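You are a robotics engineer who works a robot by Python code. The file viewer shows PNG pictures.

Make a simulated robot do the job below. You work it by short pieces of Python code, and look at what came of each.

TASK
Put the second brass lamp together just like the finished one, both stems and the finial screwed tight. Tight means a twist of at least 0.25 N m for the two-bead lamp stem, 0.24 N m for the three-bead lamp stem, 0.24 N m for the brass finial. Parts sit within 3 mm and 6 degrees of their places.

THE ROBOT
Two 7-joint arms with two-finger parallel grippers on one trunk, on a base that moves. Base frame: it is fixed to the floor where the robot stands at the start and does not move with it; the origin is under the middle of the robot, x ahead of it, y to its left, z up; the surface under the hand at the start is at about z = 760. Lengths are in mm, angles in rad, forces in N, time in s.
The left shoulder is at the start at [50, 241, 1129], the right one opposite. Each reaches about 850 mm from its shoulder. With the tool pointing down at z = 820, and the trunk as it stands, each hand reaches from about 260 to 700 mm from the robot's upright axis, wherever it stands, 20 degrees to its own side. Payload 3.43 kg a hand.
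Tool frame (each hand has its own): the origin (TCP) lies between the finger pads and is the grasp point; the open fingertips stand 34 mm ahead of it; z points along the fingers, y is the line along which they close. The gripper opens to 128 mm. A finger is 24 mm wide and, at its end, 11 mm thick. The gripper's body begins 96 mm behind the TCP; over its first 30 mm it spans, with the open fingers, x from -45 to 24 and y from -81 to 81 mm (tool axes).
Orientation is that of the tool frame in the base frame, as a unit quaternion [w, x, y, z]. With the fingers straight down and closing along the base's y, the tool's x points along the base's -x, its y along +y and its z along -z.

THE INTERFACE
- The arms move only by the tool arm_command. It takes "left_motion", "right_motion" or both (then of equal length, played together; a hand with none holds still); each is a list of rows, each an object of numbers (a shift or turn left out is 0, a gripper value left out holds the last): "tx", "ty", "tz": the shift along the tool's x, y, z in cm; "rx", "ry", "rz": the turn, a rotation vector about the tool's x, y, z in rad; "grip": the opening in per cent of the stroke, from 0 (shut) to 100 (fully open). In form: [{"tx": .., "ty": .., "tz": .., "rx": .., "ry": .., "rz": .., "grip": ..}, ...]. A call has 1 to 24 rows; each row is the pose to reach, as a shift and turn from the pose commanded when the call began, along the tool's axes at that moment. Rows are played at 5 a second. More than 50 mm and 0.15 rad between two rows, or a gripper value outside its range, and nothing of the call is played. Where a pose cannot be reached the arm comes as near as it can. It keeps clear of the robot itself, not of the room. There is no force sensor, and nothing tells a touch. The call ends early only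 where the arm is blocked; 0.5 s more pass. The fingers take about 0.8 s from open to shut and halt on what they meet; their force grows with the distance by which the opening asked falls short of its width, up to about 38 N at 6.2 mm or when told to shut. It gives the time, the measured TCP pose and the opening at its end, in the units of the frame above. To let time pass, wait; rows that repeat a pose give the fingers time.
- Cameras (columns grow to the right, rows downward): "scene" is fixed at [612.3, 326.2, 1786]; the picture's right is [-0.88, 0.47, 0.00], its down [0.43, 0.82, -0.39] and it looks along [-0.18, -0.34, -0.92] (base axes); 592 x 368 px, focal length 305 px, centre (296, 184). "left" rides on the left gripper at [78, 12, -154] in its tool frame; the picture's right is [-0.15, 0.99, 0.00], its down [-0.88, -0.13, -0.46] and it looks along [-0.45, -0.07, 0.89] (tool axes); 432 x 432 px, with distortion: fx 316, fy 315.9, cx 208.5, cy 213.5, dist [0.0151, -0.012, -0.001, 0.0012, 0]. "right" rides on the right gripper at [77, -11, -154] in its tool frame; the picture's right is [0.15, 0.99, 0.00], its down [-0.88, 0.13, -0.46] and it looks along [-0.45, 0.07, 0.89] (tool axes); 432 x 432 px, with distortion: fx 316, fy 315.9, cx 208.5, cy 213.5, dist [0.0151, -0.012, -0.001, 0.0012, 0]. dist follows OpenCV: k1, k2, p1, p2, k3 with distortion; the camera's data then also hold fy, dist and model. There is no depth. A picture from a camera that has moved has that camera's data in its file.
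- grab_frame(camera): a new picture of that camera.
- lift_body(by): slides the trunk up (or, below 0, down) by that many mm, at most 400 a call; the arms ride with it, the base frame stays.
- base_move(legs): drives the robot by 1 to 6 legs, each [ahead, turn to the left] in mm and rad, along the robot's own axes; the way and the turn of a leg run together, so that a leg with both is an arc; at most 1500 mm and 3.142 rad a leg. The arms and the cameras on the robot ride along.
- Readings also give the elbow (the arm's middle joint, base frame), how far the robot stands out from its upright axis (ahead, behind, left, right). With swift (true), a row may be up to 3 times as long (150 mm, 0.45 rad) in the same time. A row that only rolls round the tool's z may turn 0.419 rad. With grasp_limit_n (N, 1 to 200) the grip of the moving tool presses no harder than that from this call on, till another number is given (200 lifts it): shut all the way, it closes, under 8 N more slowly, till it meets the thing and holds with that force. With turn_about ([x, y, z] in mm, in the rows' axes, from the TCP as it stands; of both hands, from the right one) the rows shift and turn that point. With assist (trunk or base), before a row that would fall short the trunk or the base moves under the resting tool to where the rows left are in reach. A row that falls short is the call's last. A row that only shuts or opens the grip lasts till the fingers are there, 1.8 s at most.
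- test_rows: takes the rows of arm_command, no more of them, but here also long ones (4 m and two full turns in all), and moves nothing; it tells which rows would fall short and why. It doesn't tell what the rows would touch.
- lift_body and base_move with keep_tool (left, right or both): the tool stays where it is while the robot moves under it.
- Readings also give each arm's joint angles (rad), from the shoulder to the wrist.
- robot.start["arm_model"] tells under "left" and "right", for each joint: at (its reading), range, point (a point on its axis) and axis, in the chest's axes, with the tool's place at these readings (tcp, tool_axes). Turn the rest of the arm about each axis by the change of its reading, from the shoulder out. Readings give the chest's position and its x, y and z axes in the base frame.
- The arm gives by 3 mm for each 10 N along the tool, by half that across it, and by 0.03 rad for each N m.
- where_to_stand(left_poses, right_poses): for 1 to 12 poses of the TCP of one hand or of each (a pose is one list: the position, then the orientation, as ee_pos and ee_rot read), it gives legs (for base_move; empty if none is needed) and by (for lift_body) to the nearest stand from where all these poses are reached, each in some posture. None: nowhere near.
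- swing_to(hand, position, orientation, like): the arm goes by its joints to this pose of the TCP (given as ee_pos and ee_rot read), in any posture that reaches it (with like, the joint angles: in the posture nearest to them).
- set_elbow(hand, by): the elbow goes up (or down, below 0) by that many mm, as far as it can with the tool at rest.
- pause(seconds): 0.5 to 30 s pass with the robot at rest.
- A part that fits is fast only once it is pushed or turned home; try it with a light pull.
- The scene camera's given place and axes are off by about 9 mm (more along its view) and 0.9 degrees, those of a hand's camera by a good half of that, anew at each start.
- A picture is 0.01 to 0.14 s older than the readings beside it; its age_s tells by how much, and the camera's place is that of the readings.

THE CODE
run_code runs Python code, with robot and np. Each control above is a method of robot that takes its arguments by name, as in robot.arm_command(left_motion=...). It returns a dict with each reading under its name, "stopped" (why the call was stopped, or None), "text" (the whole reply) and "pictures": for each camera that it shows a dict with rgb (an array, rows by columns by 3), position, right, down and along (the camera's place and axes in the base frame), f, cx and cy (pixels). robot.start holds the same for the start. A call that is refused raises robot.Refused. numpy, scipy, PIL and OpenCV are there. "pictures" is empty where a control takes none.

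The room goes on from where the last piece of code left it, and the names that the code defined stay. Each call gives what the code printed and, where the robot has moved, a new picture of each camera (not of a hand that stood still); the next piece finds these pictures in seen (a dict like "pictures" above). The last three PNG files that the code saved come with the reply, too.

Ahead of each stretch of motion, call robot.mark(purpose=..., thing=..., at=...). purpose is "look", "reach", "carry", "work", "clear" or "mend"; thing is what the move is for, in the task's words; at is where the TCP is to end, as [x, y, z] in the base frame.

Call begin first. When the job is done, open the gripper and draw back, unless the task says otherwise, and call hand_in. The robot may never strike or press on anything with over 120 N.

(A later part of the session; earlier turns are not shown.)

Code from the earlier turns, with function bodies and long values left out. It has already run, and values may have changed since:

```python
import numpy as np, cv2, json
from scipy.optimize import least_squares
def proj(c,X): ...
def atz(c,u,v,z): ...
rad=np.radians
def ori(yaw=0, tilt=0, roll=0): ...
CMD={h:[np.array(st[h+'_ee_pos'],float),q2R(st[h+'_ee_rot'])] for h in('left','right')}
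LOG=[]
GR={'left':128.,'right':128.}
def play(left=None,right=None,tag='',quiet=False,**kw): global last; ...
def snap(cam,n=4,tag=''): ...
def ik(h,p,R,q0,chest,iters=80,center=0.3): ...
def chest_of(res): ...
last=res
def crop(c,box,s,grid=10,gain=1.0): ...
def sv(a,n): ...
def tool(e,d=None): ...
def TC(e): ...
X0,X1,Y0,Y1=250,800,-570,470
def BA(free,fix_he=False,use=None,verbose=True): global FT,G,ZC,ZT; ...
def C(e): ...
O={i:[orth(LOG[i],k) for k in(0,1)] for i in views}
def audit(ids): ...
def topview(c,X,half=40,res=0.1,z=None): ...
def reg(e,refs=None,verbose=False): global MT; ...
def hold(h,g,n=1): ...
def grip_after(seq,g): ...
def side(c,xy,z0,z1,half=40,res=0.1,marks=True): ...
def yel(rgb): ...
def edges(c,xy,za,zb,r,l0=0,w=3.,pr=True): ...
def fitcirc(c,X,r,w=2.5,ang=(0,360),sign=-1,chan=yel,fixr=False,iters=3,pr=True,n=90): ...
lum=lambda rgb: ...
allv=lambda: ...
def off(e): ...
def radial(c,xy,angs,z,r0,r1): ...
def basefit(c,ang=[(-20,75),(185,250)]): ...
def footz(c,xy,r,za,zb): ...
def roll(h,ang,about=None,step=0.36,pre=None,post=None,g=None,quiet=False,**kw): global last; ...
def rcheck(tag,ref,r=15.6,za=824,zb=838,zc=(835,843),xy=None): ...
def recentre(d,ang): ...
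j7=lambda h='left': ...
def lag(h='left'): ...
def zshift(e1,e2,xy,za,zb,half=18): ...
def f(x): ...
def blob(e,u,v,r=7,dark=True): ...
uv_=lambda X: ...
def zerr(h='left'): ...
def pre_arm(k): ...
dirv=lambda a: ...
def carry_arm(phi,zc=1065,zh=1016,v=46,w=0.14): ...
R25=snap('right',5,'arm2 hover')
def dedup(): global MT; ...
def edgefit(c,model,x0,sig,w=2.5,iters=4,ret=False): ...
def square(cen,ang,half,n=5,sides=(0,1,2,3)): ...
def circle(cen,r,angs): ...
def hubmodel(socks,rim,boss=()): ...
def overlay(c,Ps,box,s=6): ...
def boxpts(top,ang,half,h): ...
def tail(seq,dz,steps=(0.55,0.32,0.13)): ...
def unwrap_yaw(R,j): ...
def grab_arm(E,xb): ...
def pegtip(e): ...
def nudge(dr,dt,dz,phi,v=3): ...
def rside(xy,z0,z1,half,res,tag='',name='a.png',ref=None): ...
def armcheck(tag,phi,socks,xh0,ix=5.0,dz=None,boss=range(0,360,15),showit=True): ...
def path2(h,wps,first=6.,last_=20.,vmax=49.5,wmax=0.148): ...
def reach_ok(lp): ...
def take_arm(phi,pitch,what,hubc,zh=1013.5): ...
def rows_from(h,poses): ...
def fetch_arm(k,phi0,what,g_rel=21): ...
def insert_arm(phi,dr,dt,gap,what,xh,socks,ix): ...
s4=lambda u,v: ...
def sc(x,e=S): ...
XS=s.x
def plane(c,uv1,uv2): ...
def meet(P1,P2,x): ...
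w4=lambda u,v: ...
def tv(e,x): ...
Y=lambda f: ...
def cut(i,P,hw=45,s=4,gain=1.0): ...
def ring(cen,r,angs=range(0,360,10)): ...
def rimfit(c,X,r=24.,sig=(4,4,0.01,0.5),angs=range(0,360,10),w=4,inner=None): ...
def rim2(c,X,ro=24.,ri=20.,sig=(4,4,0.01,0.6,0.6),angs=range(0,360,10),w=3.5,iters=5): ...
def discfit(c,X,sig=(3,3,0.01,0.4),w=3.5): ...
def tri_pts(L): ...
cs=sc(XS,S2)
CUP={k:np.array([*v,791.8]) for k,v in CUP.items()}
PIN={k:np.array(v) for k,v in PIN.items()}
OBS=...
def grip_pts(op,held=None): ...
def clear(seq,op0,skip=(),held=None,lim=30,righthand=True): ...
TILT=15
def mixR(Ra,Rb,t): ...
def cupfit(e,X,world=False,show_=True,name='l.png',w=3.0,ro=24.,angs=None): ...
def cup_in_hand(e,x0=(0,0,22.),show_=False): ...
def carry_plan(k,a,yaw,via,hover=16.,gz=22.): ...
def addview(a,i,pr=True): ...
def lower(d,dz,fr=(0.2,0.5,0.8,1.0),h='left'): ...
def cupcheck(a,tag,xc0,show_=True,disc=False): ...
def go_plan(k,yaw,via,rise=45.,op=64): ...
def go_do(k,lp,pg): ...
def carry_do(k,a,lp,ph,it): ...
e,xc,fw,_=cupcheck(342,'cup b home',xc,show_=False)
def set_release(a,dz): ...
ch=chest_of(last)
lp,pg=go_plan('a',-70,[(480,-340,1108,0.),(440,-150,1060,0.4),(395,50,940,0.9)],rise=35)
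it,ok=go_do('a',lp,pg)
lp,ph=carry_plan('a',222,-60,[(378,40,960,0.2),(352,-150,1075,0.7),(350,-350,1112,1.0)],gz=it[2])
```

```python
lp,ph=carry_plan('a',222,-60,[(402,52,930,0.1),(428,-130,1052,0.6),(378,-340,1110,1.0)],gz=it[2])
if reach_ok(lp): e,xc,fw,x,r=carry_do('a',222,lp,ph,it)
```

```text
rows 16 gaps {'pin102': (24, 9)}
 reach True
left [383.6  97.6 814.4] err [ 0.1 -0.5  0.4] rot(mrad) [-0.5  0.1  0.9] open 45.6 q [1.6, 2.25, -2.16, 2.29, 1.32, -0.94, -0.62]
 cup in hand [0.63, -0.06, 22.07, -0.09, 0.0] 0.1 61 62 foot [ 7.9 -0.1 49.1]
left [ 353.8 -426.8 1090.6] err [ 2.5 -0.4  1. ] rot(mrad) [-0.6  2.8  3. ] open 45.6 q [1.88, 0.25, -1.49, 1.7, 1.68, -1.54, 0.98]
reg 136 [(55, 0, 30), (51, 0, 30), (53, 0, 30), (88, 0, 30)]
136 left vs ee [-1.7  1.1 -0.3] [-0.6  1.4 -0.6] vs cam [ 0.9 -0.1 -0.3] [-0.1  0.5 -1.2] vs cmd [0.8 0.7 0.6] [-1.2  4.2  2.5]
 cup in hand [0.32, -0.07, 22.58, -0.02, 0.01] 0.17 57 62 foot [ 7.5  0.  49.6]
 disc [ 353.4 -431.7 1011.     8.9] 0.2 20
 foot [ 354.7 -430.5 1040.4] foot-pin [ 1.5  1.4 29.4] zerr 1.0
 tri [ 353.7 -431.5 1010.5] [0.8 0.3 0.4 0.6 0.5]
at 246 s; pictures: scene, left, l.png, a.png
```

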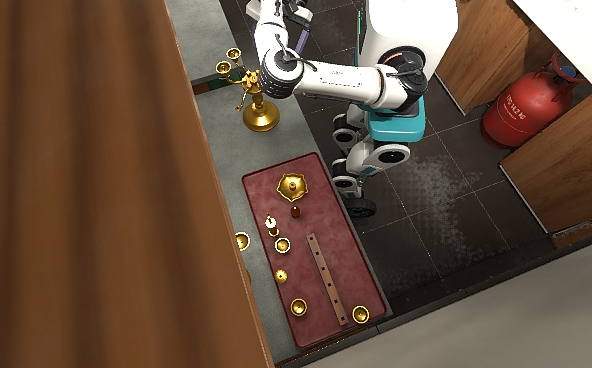

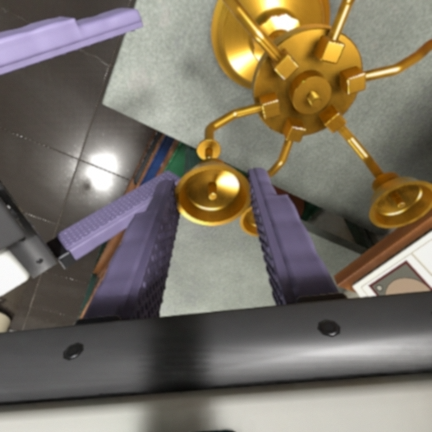

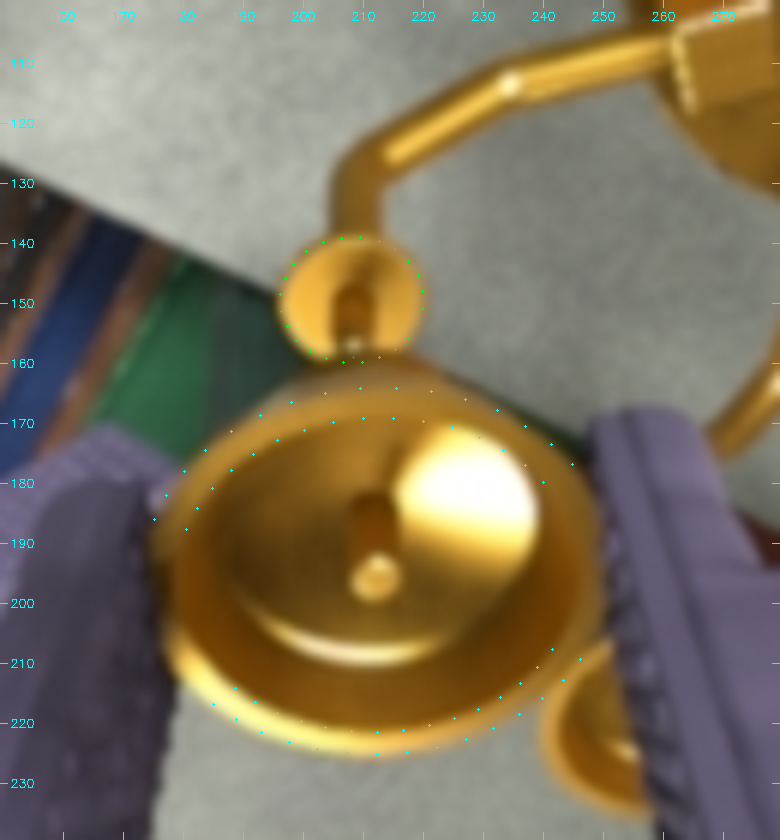

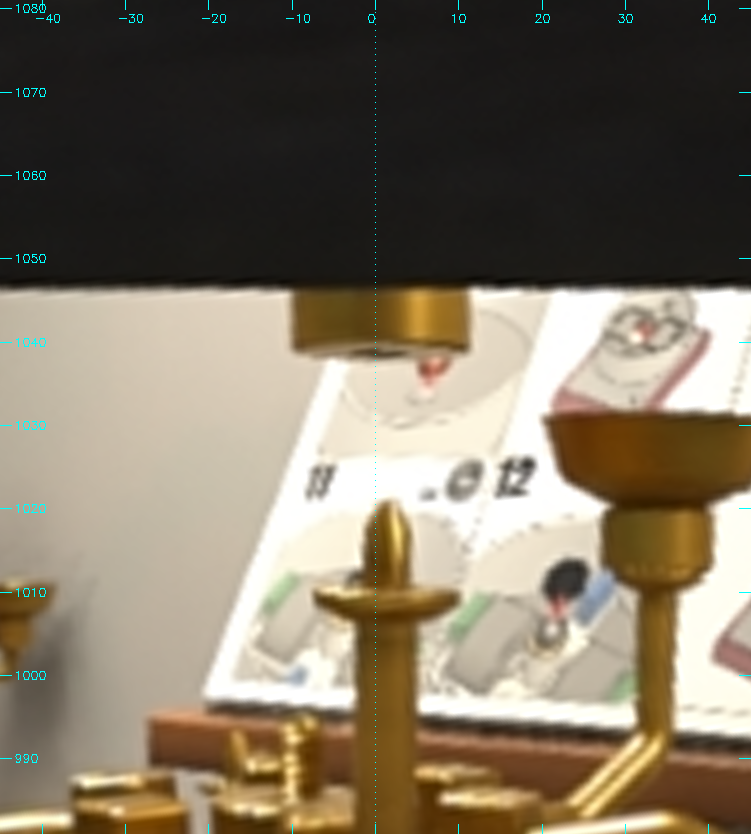

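```python
PIN[222]=np.array([353.6,-431.8,1010.5])
robot.mark(purpose='carry',thing='lamp cup',at=(CMD['left'][0]+[-1.3,-1.6,-29]).tolist())
lower((-1.2,-1.5),20.)
e,xc,fw,_=cupcheck(222,'cup a on',xc)
r=rside(PIN[222],990,1050,30,0.08)
```

```text
left [ 350.8 -428.2 1070. ] err [ 0.7 -0.3  0.4] rot(mrad) [0.6 4.4 1.2] open 45.6 q [1.85, 0.25, -1.51, 1.72, 1.64, -1.51, 1.0]
reg 138 [(136, 0, 30), (55, 0, 30), (51, 0, 30), (53, 0, 30)]
138 left vs ee [-0.2  1.1 -0.6] [-2.1  0.5  0.5] vs cam [0.8 1.  1.1] [-2.9  0.5 -0.8] vs cmd [ 0.5  0.8 -0.2] [-1.5  4.9  1.7]
 cup in hand [0.11, -0.21, 23.0, -0.06, 0.0] 0.12 58 62 foot [ 7.3 -0.1 50.1]
 foot [ 353.3 -432.3 1019.2] foot-pin [-0.1 -0.3  8.7] zerr 0.4
at 247 s; pictures: scene, left, l.png, a.png
```

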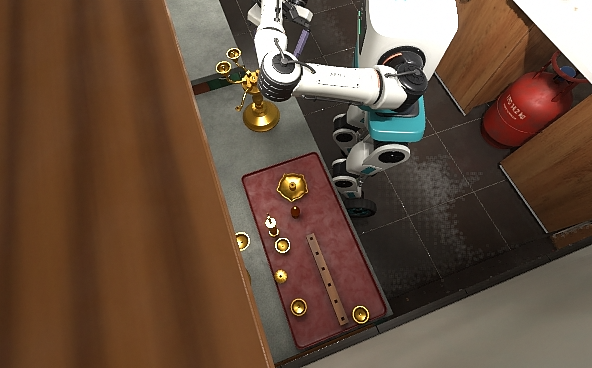

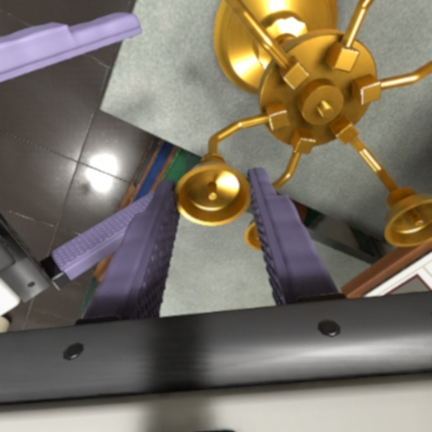

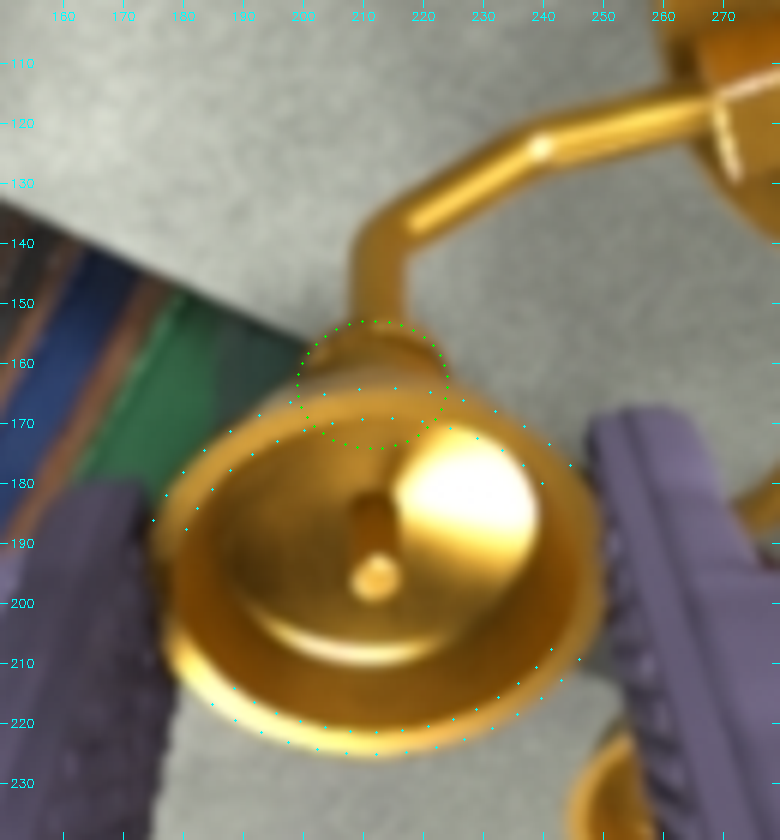

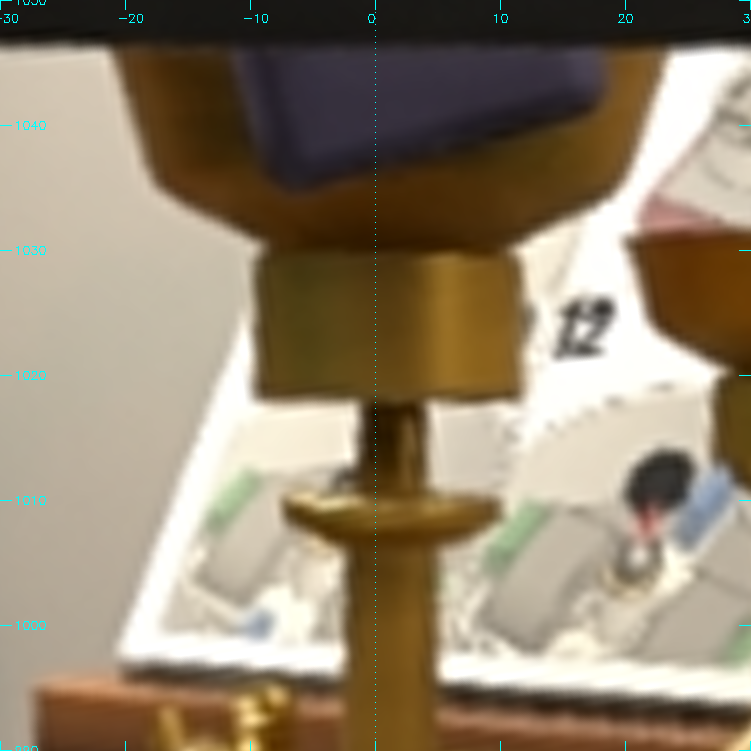

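```python
def finish_cup(a,d,dz,xc,tag):
    lower(d,dz,fr=(0.33,0.7,0.92,1.0))
    e,xc,fw,_=cupcheck(a,tag,xc,show_=False)
    if fw[2]-PIN[a][2]>3 or zerr()>3.2: print('NOT HOME'); return False
    robot.mark(purpose='clear',thing='lamp cup',at=(CMD['left'][0]+[0,0,45]).tolist())
    play(left=hold('left',63))
    OBS['pin%d'%a]=(PIN[a][0],PIN[a][1],25,PIN[a][2]-25,PIN[a][2]+29.5)
    return True
finish_cup(222,(0.1,-0.1),9.0,xc,'cup a home')
r=rside(PIN[222],990,1050,30,0.08)
for yw in(-75,-68,-62,-55):
    R=ori(yw,TILT); p=CUP['d']-23*R[:,2]; print(yw); clear([(p,R,64),(p+[0,0,60],R,64),(p+[0,0,120],R,64)],64,skip=('cupd',),lim=50)
```

```text
left [ 349.6 -428.1 1061.9] err [-0.6 -0.1  1.3] rot(mrad) [-2.1  3.7  1.1] open 45.6 q [1.84, 0.25, -1.52, 1.74, 1.62, -1.5, 1.01]
reg 140 [(138, 0, 30), (136, 0, 30), (55, 0, 30), (51, 0, 30)]
140 left vs ee [ 0.6  0.4 -0.5] [-1.2 -0.3  0.2] vs cam [0.4 0.1 0.2] [-2.6  1.1 -0.2] vs cmd [0.  0.3 0.8] [-3.2  3.4  1.3]
 cup in hand [0.19, -0.18, 22.84, -0.14, 0.0] 0.11 60 62 foot [ 7.4 -0.1 49.9]
 foot [ 352.9 -432.8 1011.3] foot-pin [-0.5 -0.8  0.8] zerr 1.3
left [ 351.3 -428.4 1059.9] err [ 1.1 -0.4 -0.7] rot(mrad) [-2.1  3.7  1.1] open 62.9 q [1.83, 0.25, -1.52, 1.74, 1.62, -1.49, 1.01]
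-75
  rows 3 gaps {'stem3': (37, 2), 'stud3': (47, 0), 'collar': (30, 0), 'Flong203': (20, 1)}
-68
  rows 3 gaps {'stem3': (32, 0), 'stud3': (43, 2), 'collar': (26, 0), 'Flong203': (27, 1)}
-62
  rows 3 gaps {'stem3': (29, 0), 'stud3': (40, 2), 'collar': (23, 0), 'Flong203': (34, 1)}
-55
  rows 3 gaps {'stem3': (24, 0), 'stud3': (35, 2), 'collar': (20, 0), 'Flong203': (42, 2)}
at 249 s; pictures: scene, left, a.png
```

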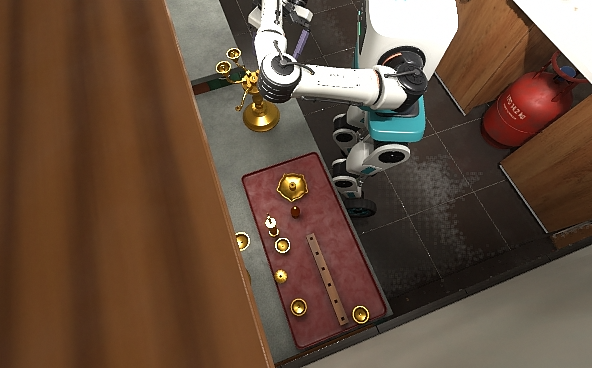

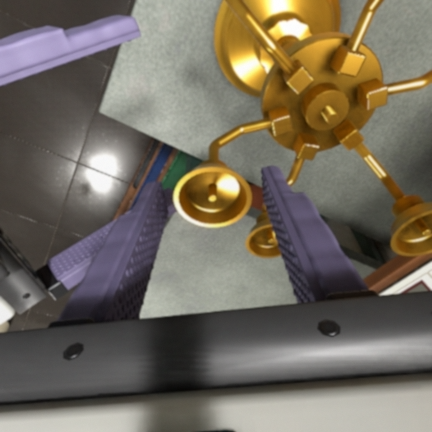

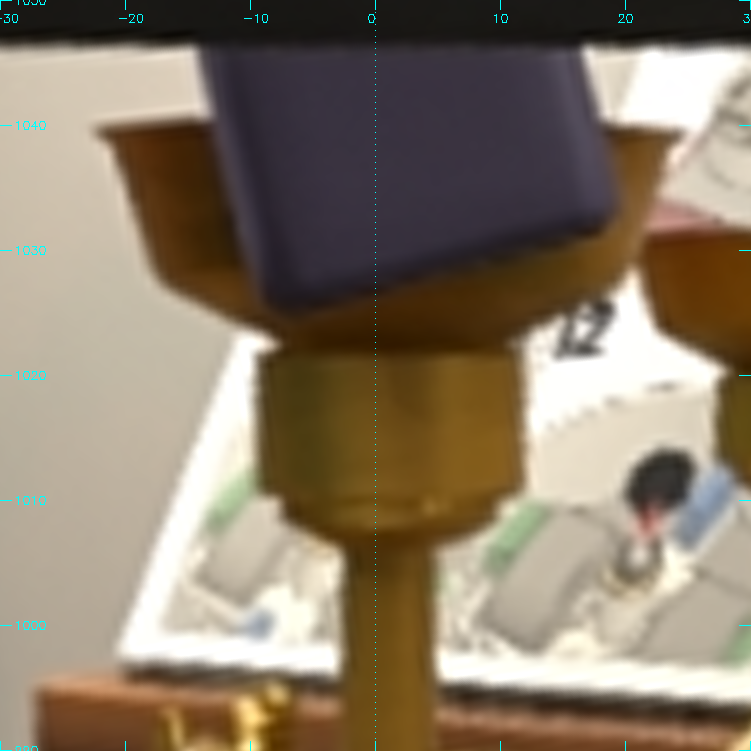

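```python
lp,pg=go_plan('d',-63,[(378,-340,1108,0.),(455,-50,1075,0.5),(540,140,1000,1.0),(578,152,925,1.0)],rise=35)
for x in lp: print(np.round(x[0]),end='')
```

```text
rows 20 gaps {'collar': (23, 19)}
 reach True 22
[ 350. -428. 1067.][ 350. -428. 1086.][ 361. -395. 1105.][ 375. -351. 1108.][ 388. -306. 1107.][ 399. -261. 1105.][ 410. -215. 1101.][ 421. -170. 1095.][ 432. -126. 1088.][ 445.  -81. 1081.][ 459.  -38. 1073.][ 474.    6. 1063.][ 489.   49. 1052.][ 505.   90. 1038.][ 526.  126. 1017.][551. 145. 984.][573. 151. 943.][582. 151. 898.][585. 149. 851.][585. 149. 827.][585. 149. 818.][585. 149. 814.]
at 249 s; pictures: scene
```

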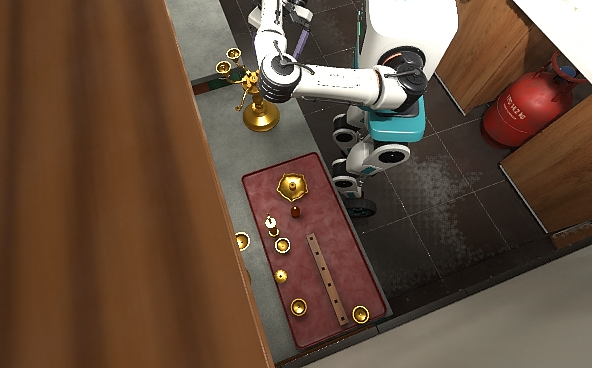

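```python
it,ok=go_do('d',lp,pg); print(ok)
for i in (127,129,131,136,138,140):
    for a in (162,42,102):
        c=C(LOG[i]); u,v=proj(c,PIN[a][None])[0]
        if 12<u<420 and 12<v<290: addview(a,i)
lp,ph=carry_plan('d',162,-95,[(576,152,925,0.),(535,135,1005,0.05),(440,-70,1075,0.5),(330,-270,1085,1.0)],gz=it[2])
for x in lp: print(np.round(x[0]),end='')
```

```text
left [585.  148.6 813.1] err [ 0.1 -0.  -0.9] rot(mrad) [-1.5  3.8 -2.6] open 63.7 q [1.5, 1.72, -1.96, 1.55, 1.82, -0.92, -0.85]
[587.8 143.2 791.8  24.   20.6] 0.21 11 72 in tool [-1.   0.4 22.3]
False
  rows 18 gaps {}
 reach True
[585. 149. 820.][585. 149. 839.][583. 150. 886.][574. 152. 932.][556. 146. 975.][ 530.  131. 1011.][ 508.   97. 1034.][ 490.   57. 1050.][ 474.   14. 1061.][ 458.  -29. 1070.][ 439.  -72. 1075.][ 417. -113. 1078.][ 393. -153. 1081.][ 370. -194. 1083.][ 347. -235. 1085.][ 327. -277. 1085.][ 310. -319. 1072.][ 307. -328. 1052.][ 307. -328. 1042.][ 307. -328. 1039.]
at 254 s; pictures: scene, left, b.png
```

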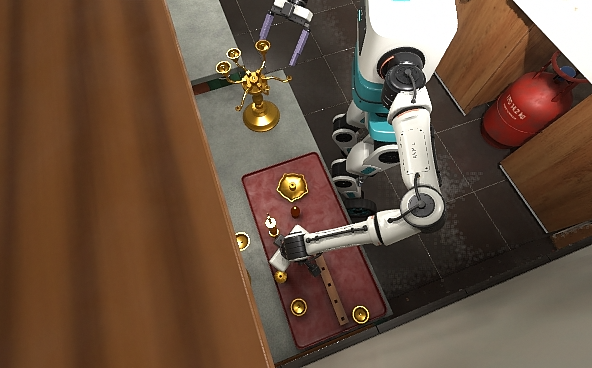

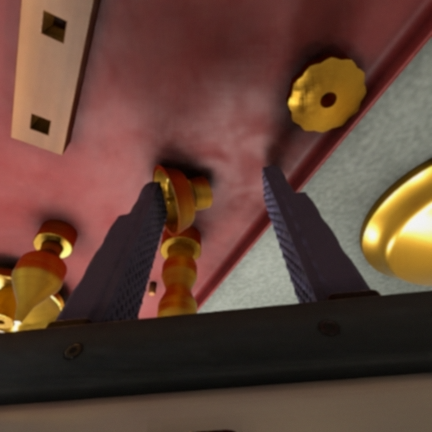

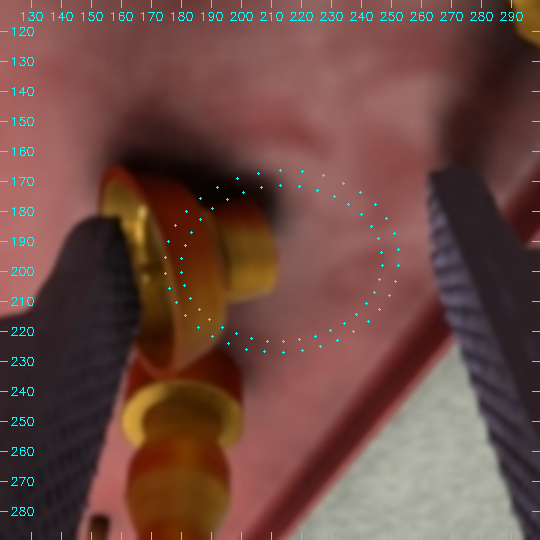

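```python
e=snap('left',8,'cup d tipped'); c=C(e); pT,RT=tool(e)
sv(crop(e,(135,145,235,255),9,gain=1.7),'l.png')
S3=snap('scene',8,'s'); cs3=sc(XS,S3); sv(np.hstack([crop(cs,(255,205,315,290),8),crop(cs3,(255,205,315,290),8)]),'a.png')
r=snap('right',8,'r'); r['d']=R25['d']; r['pr']=R25['pr']; print(proj(C(r),CUP['d'][None])); sv(crop(r,(315,175,385,235),12,gain=1.5),'b.png')
print(last['text'])
```

```text
[[343.5 208.9]]
time_s: 254.1
left_ee_pos: [585.0, 148.6, 813.1]
left_ee_rot: [0.11, 0.519, 0.845, -0.07]
left_opening: 63.7
left_joint angles: [1.499, 1.719, -1.963, 1.546, 1.815, -0.925, -0.846]
left_elbow: [301.5, 282.6, 1174.6]
right_ee_pos: [289.8, -453.7, 982.7]
right_ee_rot: [0.409, -0.236, 0.875, 0.11]
right_opening: 128.3
right_joint angles: [1.744, 1.119, -1.95, 2.367, -1.944, 0.508, -2.803]
right_elbow: [-108.8, -717.9, 1200.2]
left joints allow a turn about the tool's z of: [2.094, -3.84]
trunk travel left (down, up): [-356.0, 45.0]
robot x, y, heading: [-8.7, -174.6, -0.551]
stands out: [481.0, 280.0, 681.0, 575.0]
chest position: [-8.2, -174.4, 1179.9]
chest axes: [[0.851, -0.5252, -0.0001], [0.5252, 0.851, 0.0], [0.0001, -0.0001, 1.0]]
at 254 s; pictures: l.png, a.png, b.png
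```

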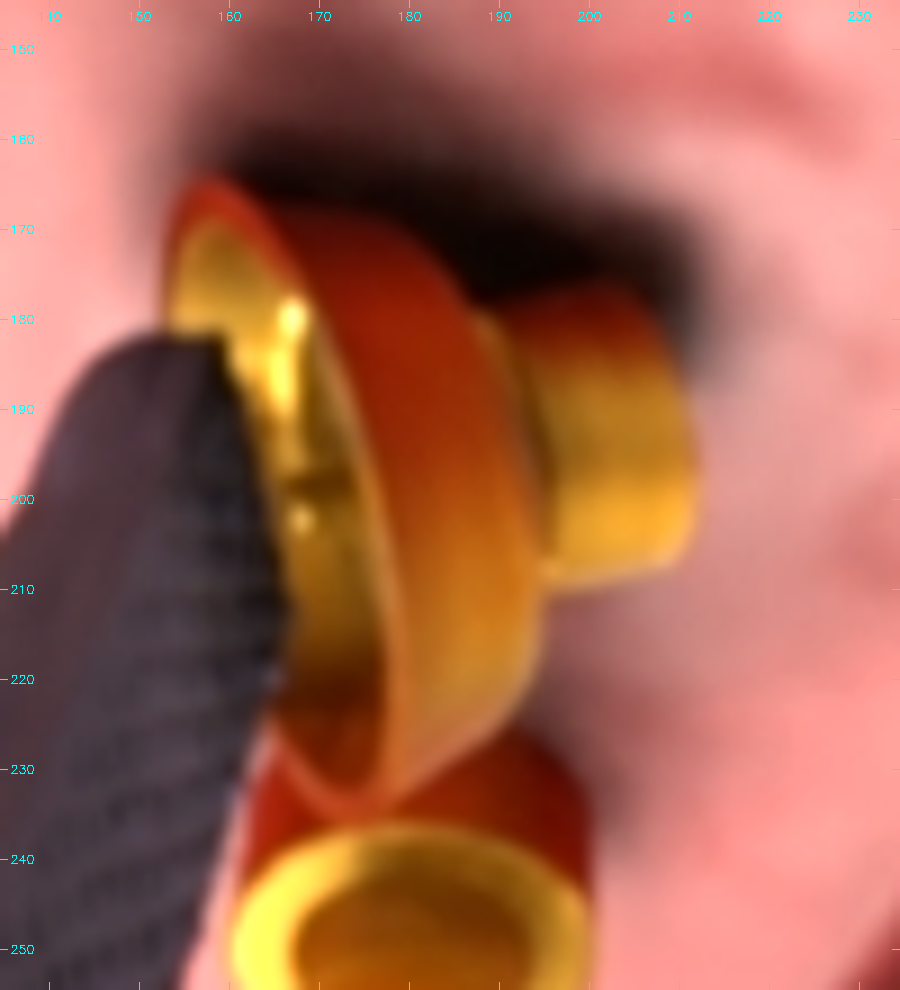

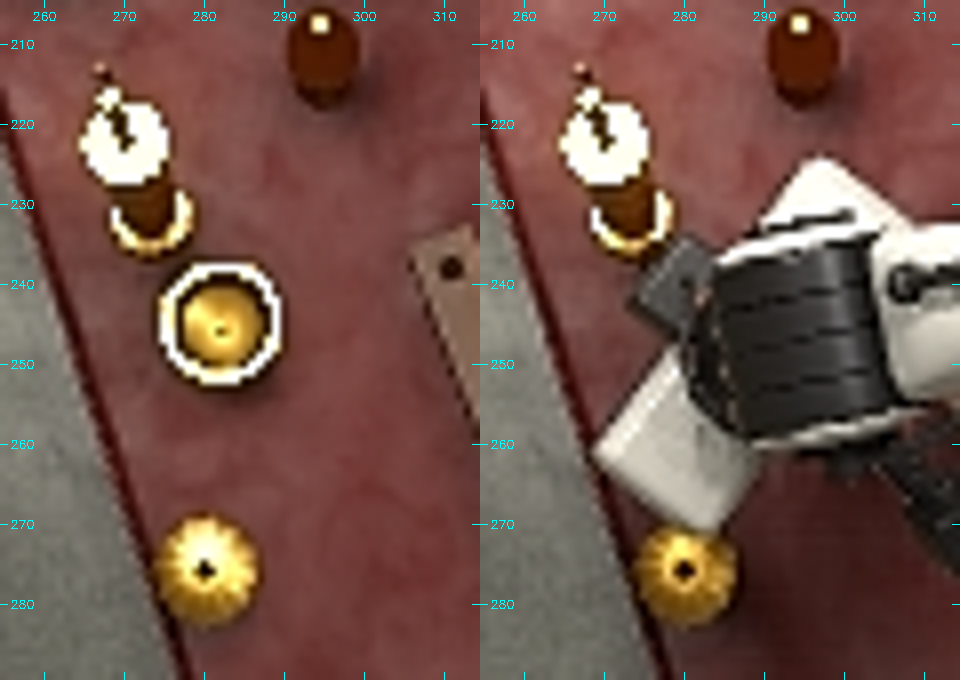

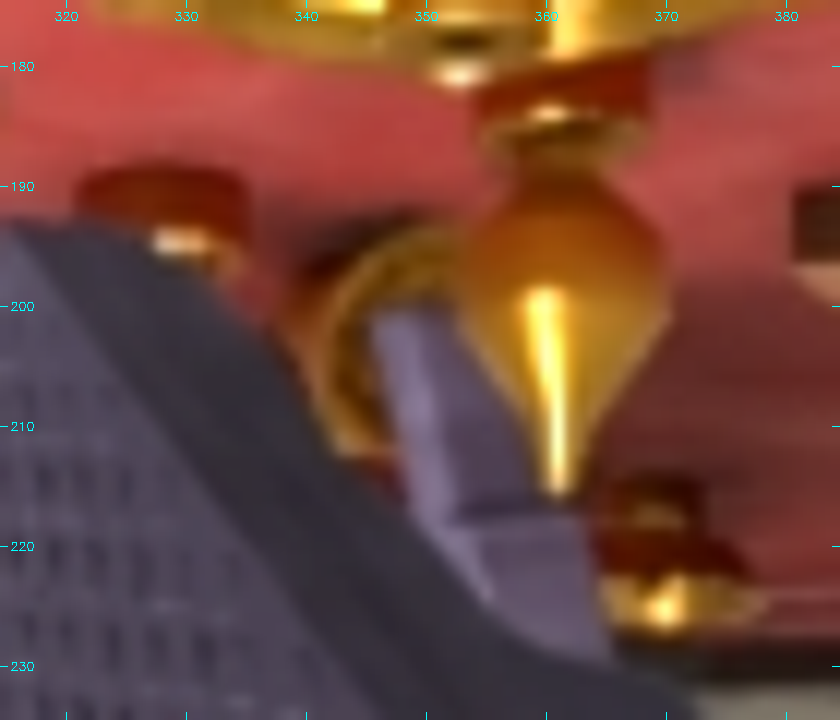

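```python
rimpx=np.array([(157.5,164.3),(154,168),(152.7,176),(162,166.5),(166.5,173.5),(171.5,184),(175.5,196),(178.5,210),(179.6,222),(178.5,231),(174.5,235.5),(169.5,232.5),(165.2,225)])
footpx=np.array([(206,178),(209,185),(211.5,193),(212,200),(210.5,206)])
def cupframe(az,el):
    n=np.cos(rad(el))*dirv(az)+[0,0,np.sin(rad(el))]; a=dirv(az+90); b=np.cross(n,a); return n,a,b
th=np.radians(np.arange(0,360,1.))
def cupcirc(x,r,d):
    n,a,b=cupframe(x[3],x[4]); return x[:3]-d*n+r*(np.cos(th)[:,None]*a+np.sin(th)[:,None]*b)
def fres(x):
    A_=proj(c,cupcirc(x,24,0)); F_=proj(c,cupcirc(x,10.6,28.5))
    r1=np.linalg.norm(rimpx[:,None]-A_[None],axis=2).min(1); r2=np.linalg.norm(footpx[:,None]-F_[None],axis=2).min(1)
    return np.r_[r1,r2,(cupcirc(x,24,0)[:,2].min()-764)*1.0]
s=least_squares(fres,[563,130,786,-150,25],loss='soft_l1'); xd=s.x; print(np.round(xd,1),np.round(s.fun,1))
print('lowest rim/foot',cupcirc(xd,24,0)[:,2].min(),cupcirc(xd,10.6,28.5)[:,2].min(),'foot centre',xd[:3]-28.5*cupframe(xd[3],xd[4])[0])
Wt=(cupcirc(xd,24,0)-pT)@RT; print('rim in tool: y range',Wt[:,1].min(),Wt[:,1].max(), np.round(Wt[::30],1))
sv(overlay(c,[(cupcirc(xd,24,0)[::6],(0,255,255)),(cupcirc(xd,10.6,28.5)[::10],(0,255,0))],(135,145,235,255),8),'l.png')
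sv(overlay(C(r),[(cupcirc(xd,24,0)[::6],(0,255,255))],(315,175,385,235),12),'b.png')
```

```text
[ 560.5  127.4  785.1 -165.4   25.2] [ 0.6  0.3  0.2  0.1  0.2  0.1  0.3  0.3  0.   0.5  1.   0.1  0.3  0.   0.7  0.2  0.1  0.8 -0.6]
lowest rim/foot 763.3678387381086 763.3333978531224 foot centre [585.5 133.9 772.9]
rim in tool: y range -42.19092315382235 -19.836452802933103 [[-23.5 -36.1  35.5]
 [-24.4 -30.5  24.4]
 [-18.9 -25.   14.7]
 [ -8.6 -21.1   9. ]
 [  3.8 -19.8   8.7]
 [ 14.9 -21.6  13.9]
 [ 21.8 -25.9  23.3]
 [ 22.6 -31.5  34.3]
 [ 17.1 -37.1  44. ]
 [  6.8 -40.9  49.8]
 [ -5.5 -42.2  50.1]
 [-16.6 -40.4  44.9]]
at 254 s; pictures: l.png, b.png
```

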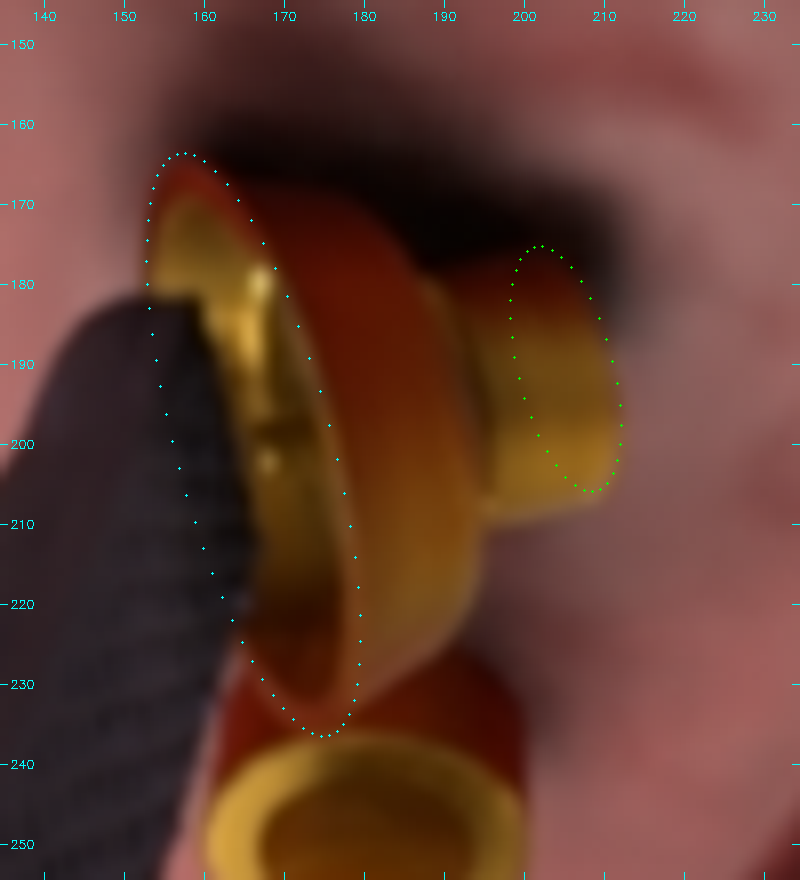

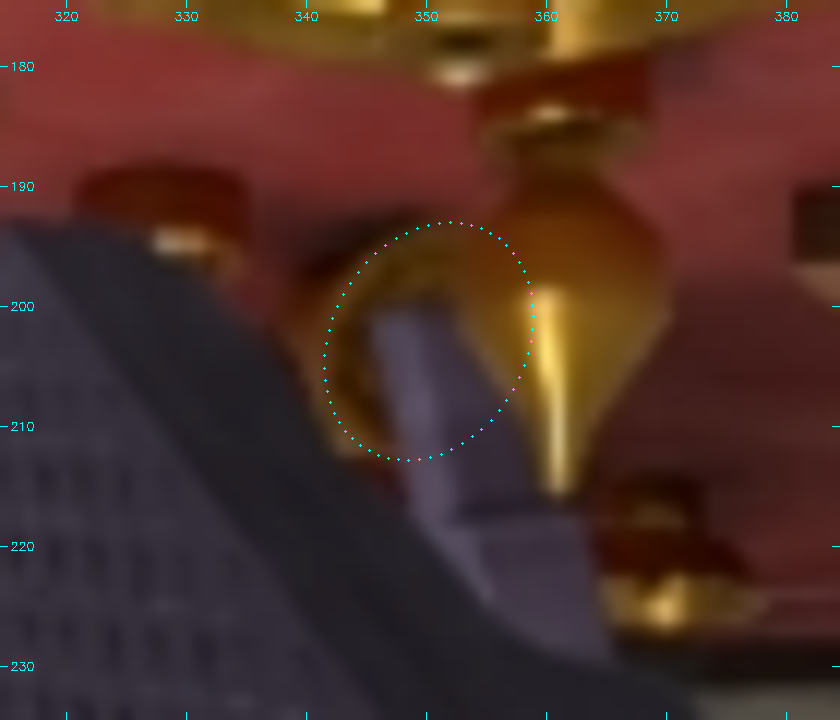

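```python
OBS['cupd']=(568,129,30,764,808)
def soft_end(lp,back=(62,36,17,6,1.2,0)):
    """replace the end of a path by a longer, gentler straight descent"""
    pe,Re,ge=lp[-1]
    return lp[:-3]+[(pe+[0,0,b],Re,ge) for b in back]
def go_plan(k,yaw,via,rise=45.,op=78,tilt=TILT,top=88.):
    p0,R0_=CMD['left']; Rg=ori(yaw,tilt); pg=CUP[k]-23*Rg[:,2]
    wps=[(p0+[0,0,rise],R0_,GR['left'] if GR['left']>55 else op)]+[(np.array(v[:3],float),mixR(R0_,Rg,v[3]),op) for v in via]+[(pg+[0,0,top],Rg,op),(pg+[0,0,top-37],Rg,op)]
    lp=path2('left',wps)[:-3]+[(pg+[0,0,b],Rg,op) for b in (top,top-32,30,12,3,0)]
    lp=[x for i,x in enumerate(lp) if i==0 or np.linalg.norm(x[0]-lp[i-1][0])>0.3]
    clear(lp[2:],op,skip=('cup'+k,)); print(' reach',reach_ok(lp),len(lp)); return lp,pg
lp,pg=go_plan('e',-35,[(596,235,915,0.5)],rise=50)
for x in lp: print(np.round(x[0]),end='')
```

```text
rows 10 gaps {}
 reach True 12
[585. 149. 820.][585. 149. 839.][586. 158. 882.][591. 198. 907.][597. 243. 915.][606. 290. 912.][614. 325. 902.][614. 325. 870.][614. 325. 844.][614. 325. 826.][614. 325. 817.][614. 325. 814.]
at 254 s; pictures: scene
```

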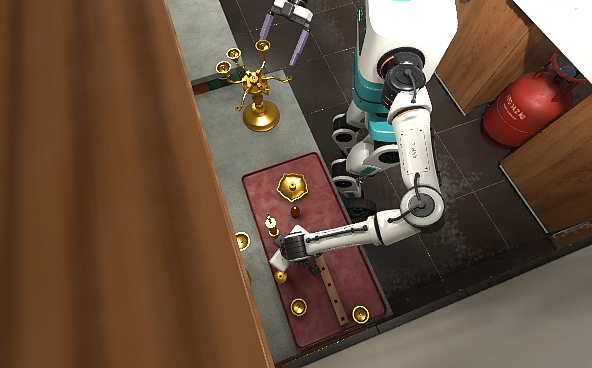

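```python
it,ok=go_do('e',lp,pg); print(ok)
lp,ph=carry_plan('e',42,-45,[(585,295,935,0.),(505,130,1030,0.4),(490,-60,1060,0.8),(503,-240,1066,1.0)],gz=it[2])
for x in lp: print(np.round(x[0]),end='')
```

```text
left [613.2 324.5 811.5] err [-0.9 -0.9 -2.5] rot(mrad) [-3.6  0.2  0.1] open 77.5 q [1.49, 1.7, -2.06, 1.0, 2.16, -0.94, -0.97]
[618.9 322.6 791.6  24.   20.6] 0.1 72 72 in tool [-0.5  1.3 20.3]
True
  rows 18 gaps {}
 reach True
[614. 325. 820.][614. 325. 839.][608. 320. 887.][589. 300. 927.][568. 271. 961.][546. 236. 986.][ 526.  196. 1007.][ 510.  153. 1023.][ 502.  107. 1036.][ 496.   59. 1046.][ 492.   11. 1053.][ 490.  -38. 1058.][ 491.  -87. 1061.][ 493. -136. 1064.][ 498. -184. 1065.][ 502. -233. 1066.][ 507. -282. 1063.][ 508. -295. 1050.][ 508. -295. 1040.][ 508. -295. 1037.]
at 257 s; pictures: scene, left, b.png
```

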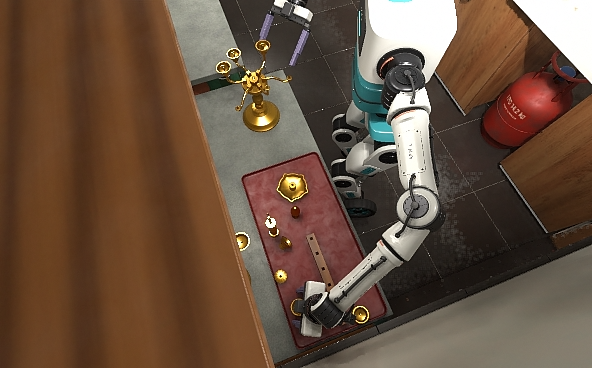

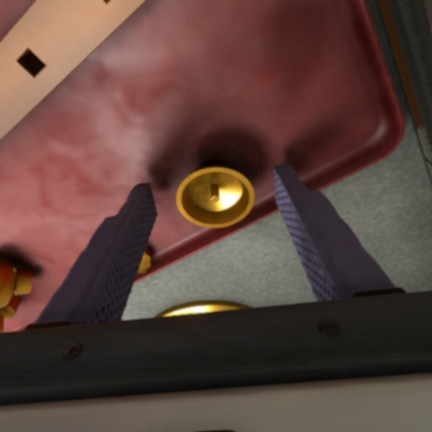

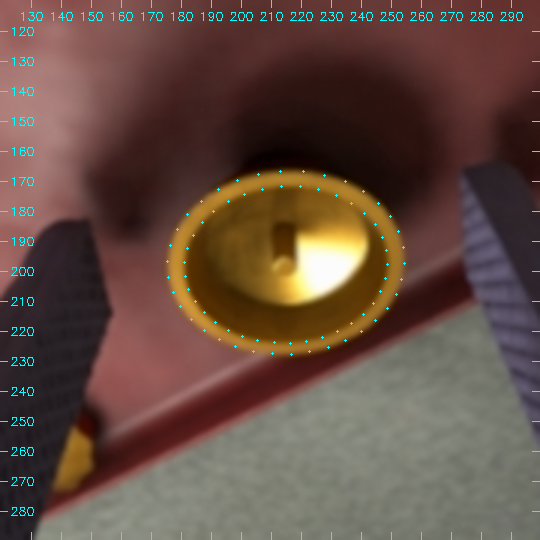

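```python
e,xc,fw,x,r=carry_do('e',42,lp,ph,it)
```

```text
left [613.2 324.3 811.6] err [-0.9 -1.1 -2.4] rot(mrad) [-3.6  0.2  0.1] open 45.6 q [1.49, 1.7, -2.06, 1.0, 2.16, -0.94, -0.97]
 cup in hand [-0.49, 0.05, 20.51, -0.0, -0.01] 0.1 60 62 foot [ 6.8  0.1 47.5]
left [ 508.8 -295.9 1036.5] err [ 1.  -0.4 -0.2] rot(mrad) [-2.1 -0.  -1.3] open 45.6 q [1.46, 0.72, -1.24, 1.84, 1.36, -1.67, 0.83]
reg 148 [(70, 0, 30), (72, 0, 30), (5, 0, 30), (74, 0, 30)]
148 left vs ee [-0.8  0.1  1. ] [ 2.9  2.7 -1.6] vs cam [ 0.5 -1.  -0.5] [ 0.8  2.3 -0.2] vs cmd [ 0.2 -0.3  0.8] [ 0.8  2.7 -2.9]
 cup in hand [-1.69, -0.35, 22.9, 0.14, -0.01] 0.3 53 62 foot [ 5.6 -0.3 49.9]
 disc [ 512.2 -301.5  960.1    7.9] 0.37 12
 foot [ 513.  -301.3  987.8] foot-pin [ 0.6  0.  27.7] zerr -0.2
 tri [ 511.5 -299.2  960. ] [0.5 0.1 0.7 0.5 0.2 0.6]
at 262 s; pictures: scene, left, l.png, a.png
```

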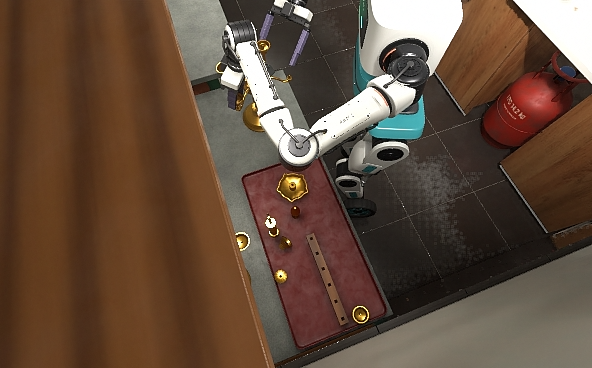

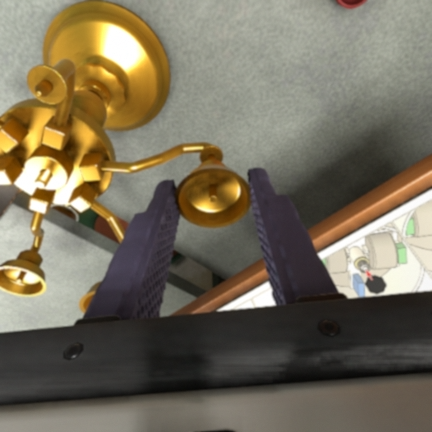

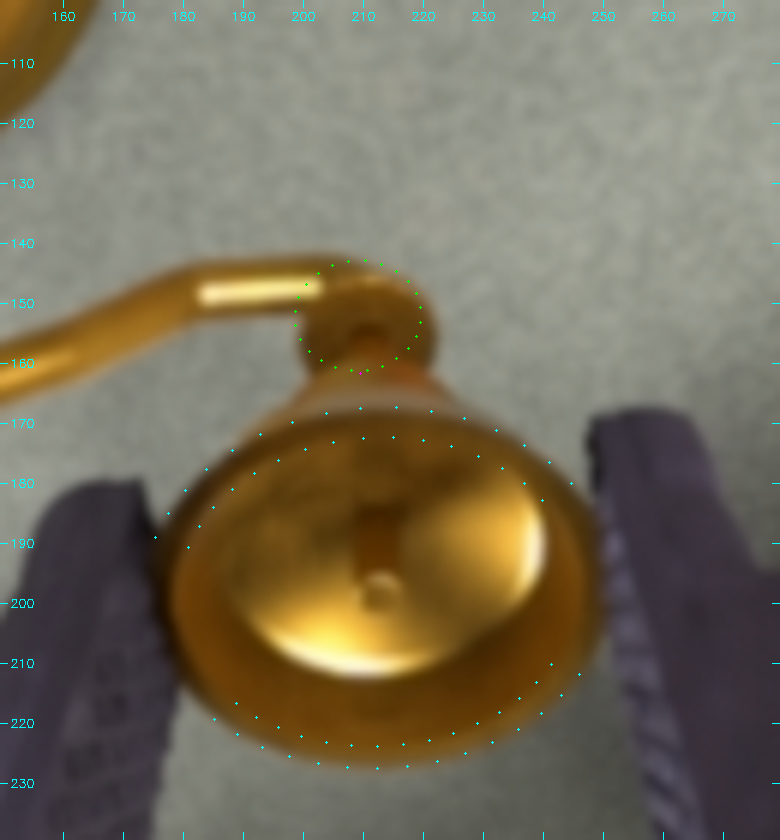

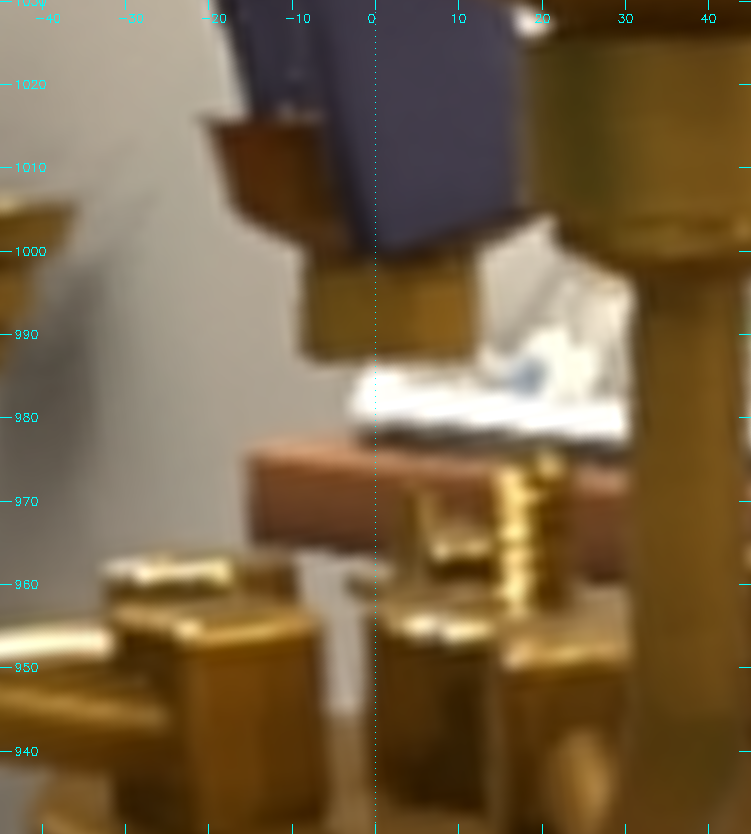

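```python
c=C(e); X0=atz(c,210.6,155.6,960.3); print(X0)
xx,mad,n1,n2=edgefit(c,lambda x:ring(x[:3],8.8,[a for a in range(0,360,10) if abs((a-(-45)+180)%360-180)>55]),X0,[1,1,0.01],w=1.3); print(xx,mad,n1,n2)
pT,RT=tool(e); f2=pT+RT@np.array([6.3,-0.1,48.6]); print('foot',f2,'pin-foot',xx-f2)
rs=side(C(r),PIN[42],950,1000,20,0.05); sv(rs,'a.png')
sv(overlay(c,[(ring(xx,8.8)[0],(0,255,0))],(185,130,240,185),12),'l.png')
```

```text
[ 514.6 -303.1  960.3]
[ 515.6 -303.8  960.3] 0.26755327670356754 23 24
foot [ 512.4 -300.4  988.9] pin-foot [  3.2  -3.4 -28.6]
at 262 s; pictures: a.png, l.png
```

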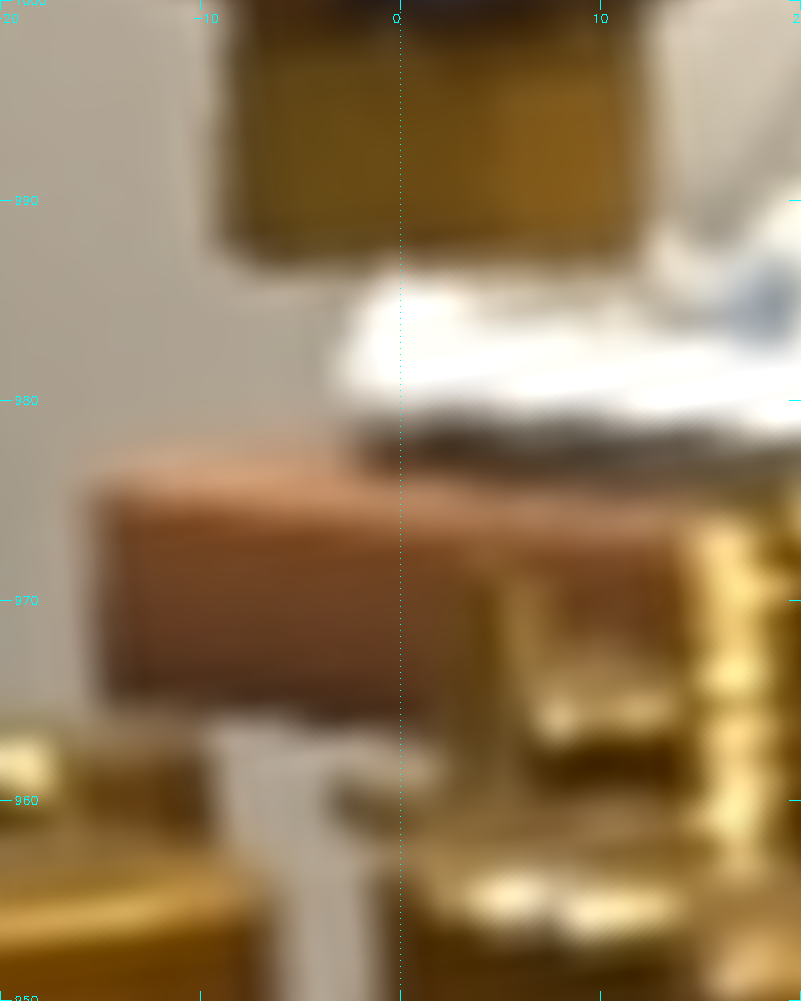

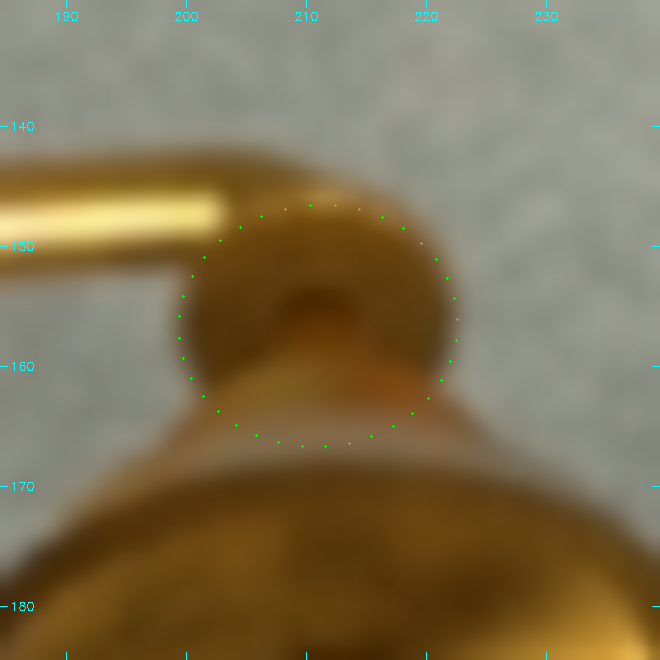

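```python
PIN[42]=np.array([514.9,-303.0,960.8])
robot.mark(purpose='carry',thing='lamp cup',at=(CMD['left'][0]+[2.4,-2.1,-27]).tolist())
lower((2.45,-2.15),16.5,fr=(0.15,0.4,0.65,0.87,1.0))
e,xc,fw,_=cupcheck(42,'cup e on',np.array([-0.9,0,21.4]))
r=rside(PIN[42],945,1005,30,0.07)
```

```text
left [ 511.8 -298.4 1021.2] err [ 1.6 -0.8  1. ] rot(mrad) [-2.1 -0.  -1.3] open 45.6 q [1.43, 0.72, -1.25, 1.83, 1.33, -1.64, 0.82]
Traceback (most recent call last):
  File "code129", line 4, in <module>
    e,xc,fw,_=cupcheck(42,'cup e on',np.array([-0.9,0,21.4]))
              ~~~~~~~~^^^^^^^^^^^^^^^^^^^^^^^^^^^^^^^^^^^^^^^
  File "code108", line 5, in cupcheck
    e=snap('left',5,tag); c=reg(e); xc,foot,P,n=cup_in_hand(e,xc0[:3]); pT,RT=tool(e); fw=pT+RT@foot
                            ~~~^^^
  File "code22", line 5, in reg
    O[e['id']]=[orth(e,k) for k in(0,1)]
                ~~~~^^^^^
  File "code19", line 38, in orth
    xs=np.arange(X0,X1,1.); ys=np.arange(Y0,Y1,1.); X,Y=np.meshgrid(xs,ys,indexing='ij'); Pts=np.stack([X.ravel(),Y.ravel(),np.full(X.size,z)],1)
ValueError: The truth value of an array with more than one element is ambiguous. Use a.any() or a.all()
at 264 s; pictures: scene, left
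```

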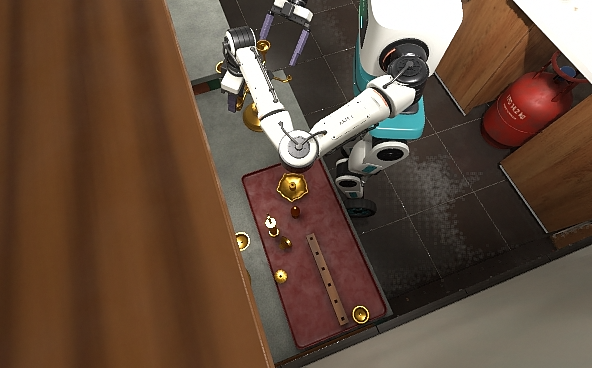

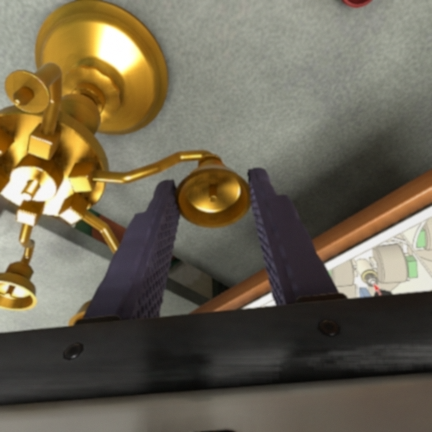

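```python
print(X1,Y0,Y1,O[148][0][1].shape)
X0=X1-O[148][0][1].shape[0]; print(X0)
e,xc,fw,_=cupcheck(42,'cup e on',np.array([-0.9,0,21.4]))
r=rside(PIN[42],945,1005,30,0.07)
```

```text
800 -570 470 (550, 1040)
250
reg 151 [(148, 0, 30), (70, 0, 30), (72, 0, 30), (5, 0, 30)]
151 left vs ee [-0.2  0.8 -0.8] [ 2.7  3.8 -2.2] vs cam [0.8 1.2 0.9] [ 1.7  2.  -2.4] vs cmd [1.3 0.1 0.1] [ 0.6  3.8 -3.4]
 cup in hand [-1.58, -0.35, 22.7, 0.11, -0.01] 0.4 52 62 foot [ 5.7 -0.3 49.7]
 foot [ 516.3 -303.   970.8] foot-pin [ 1.2 -0.2 10. ] zerr 1.0
at 264 s; pictures: l.png, a.png
```

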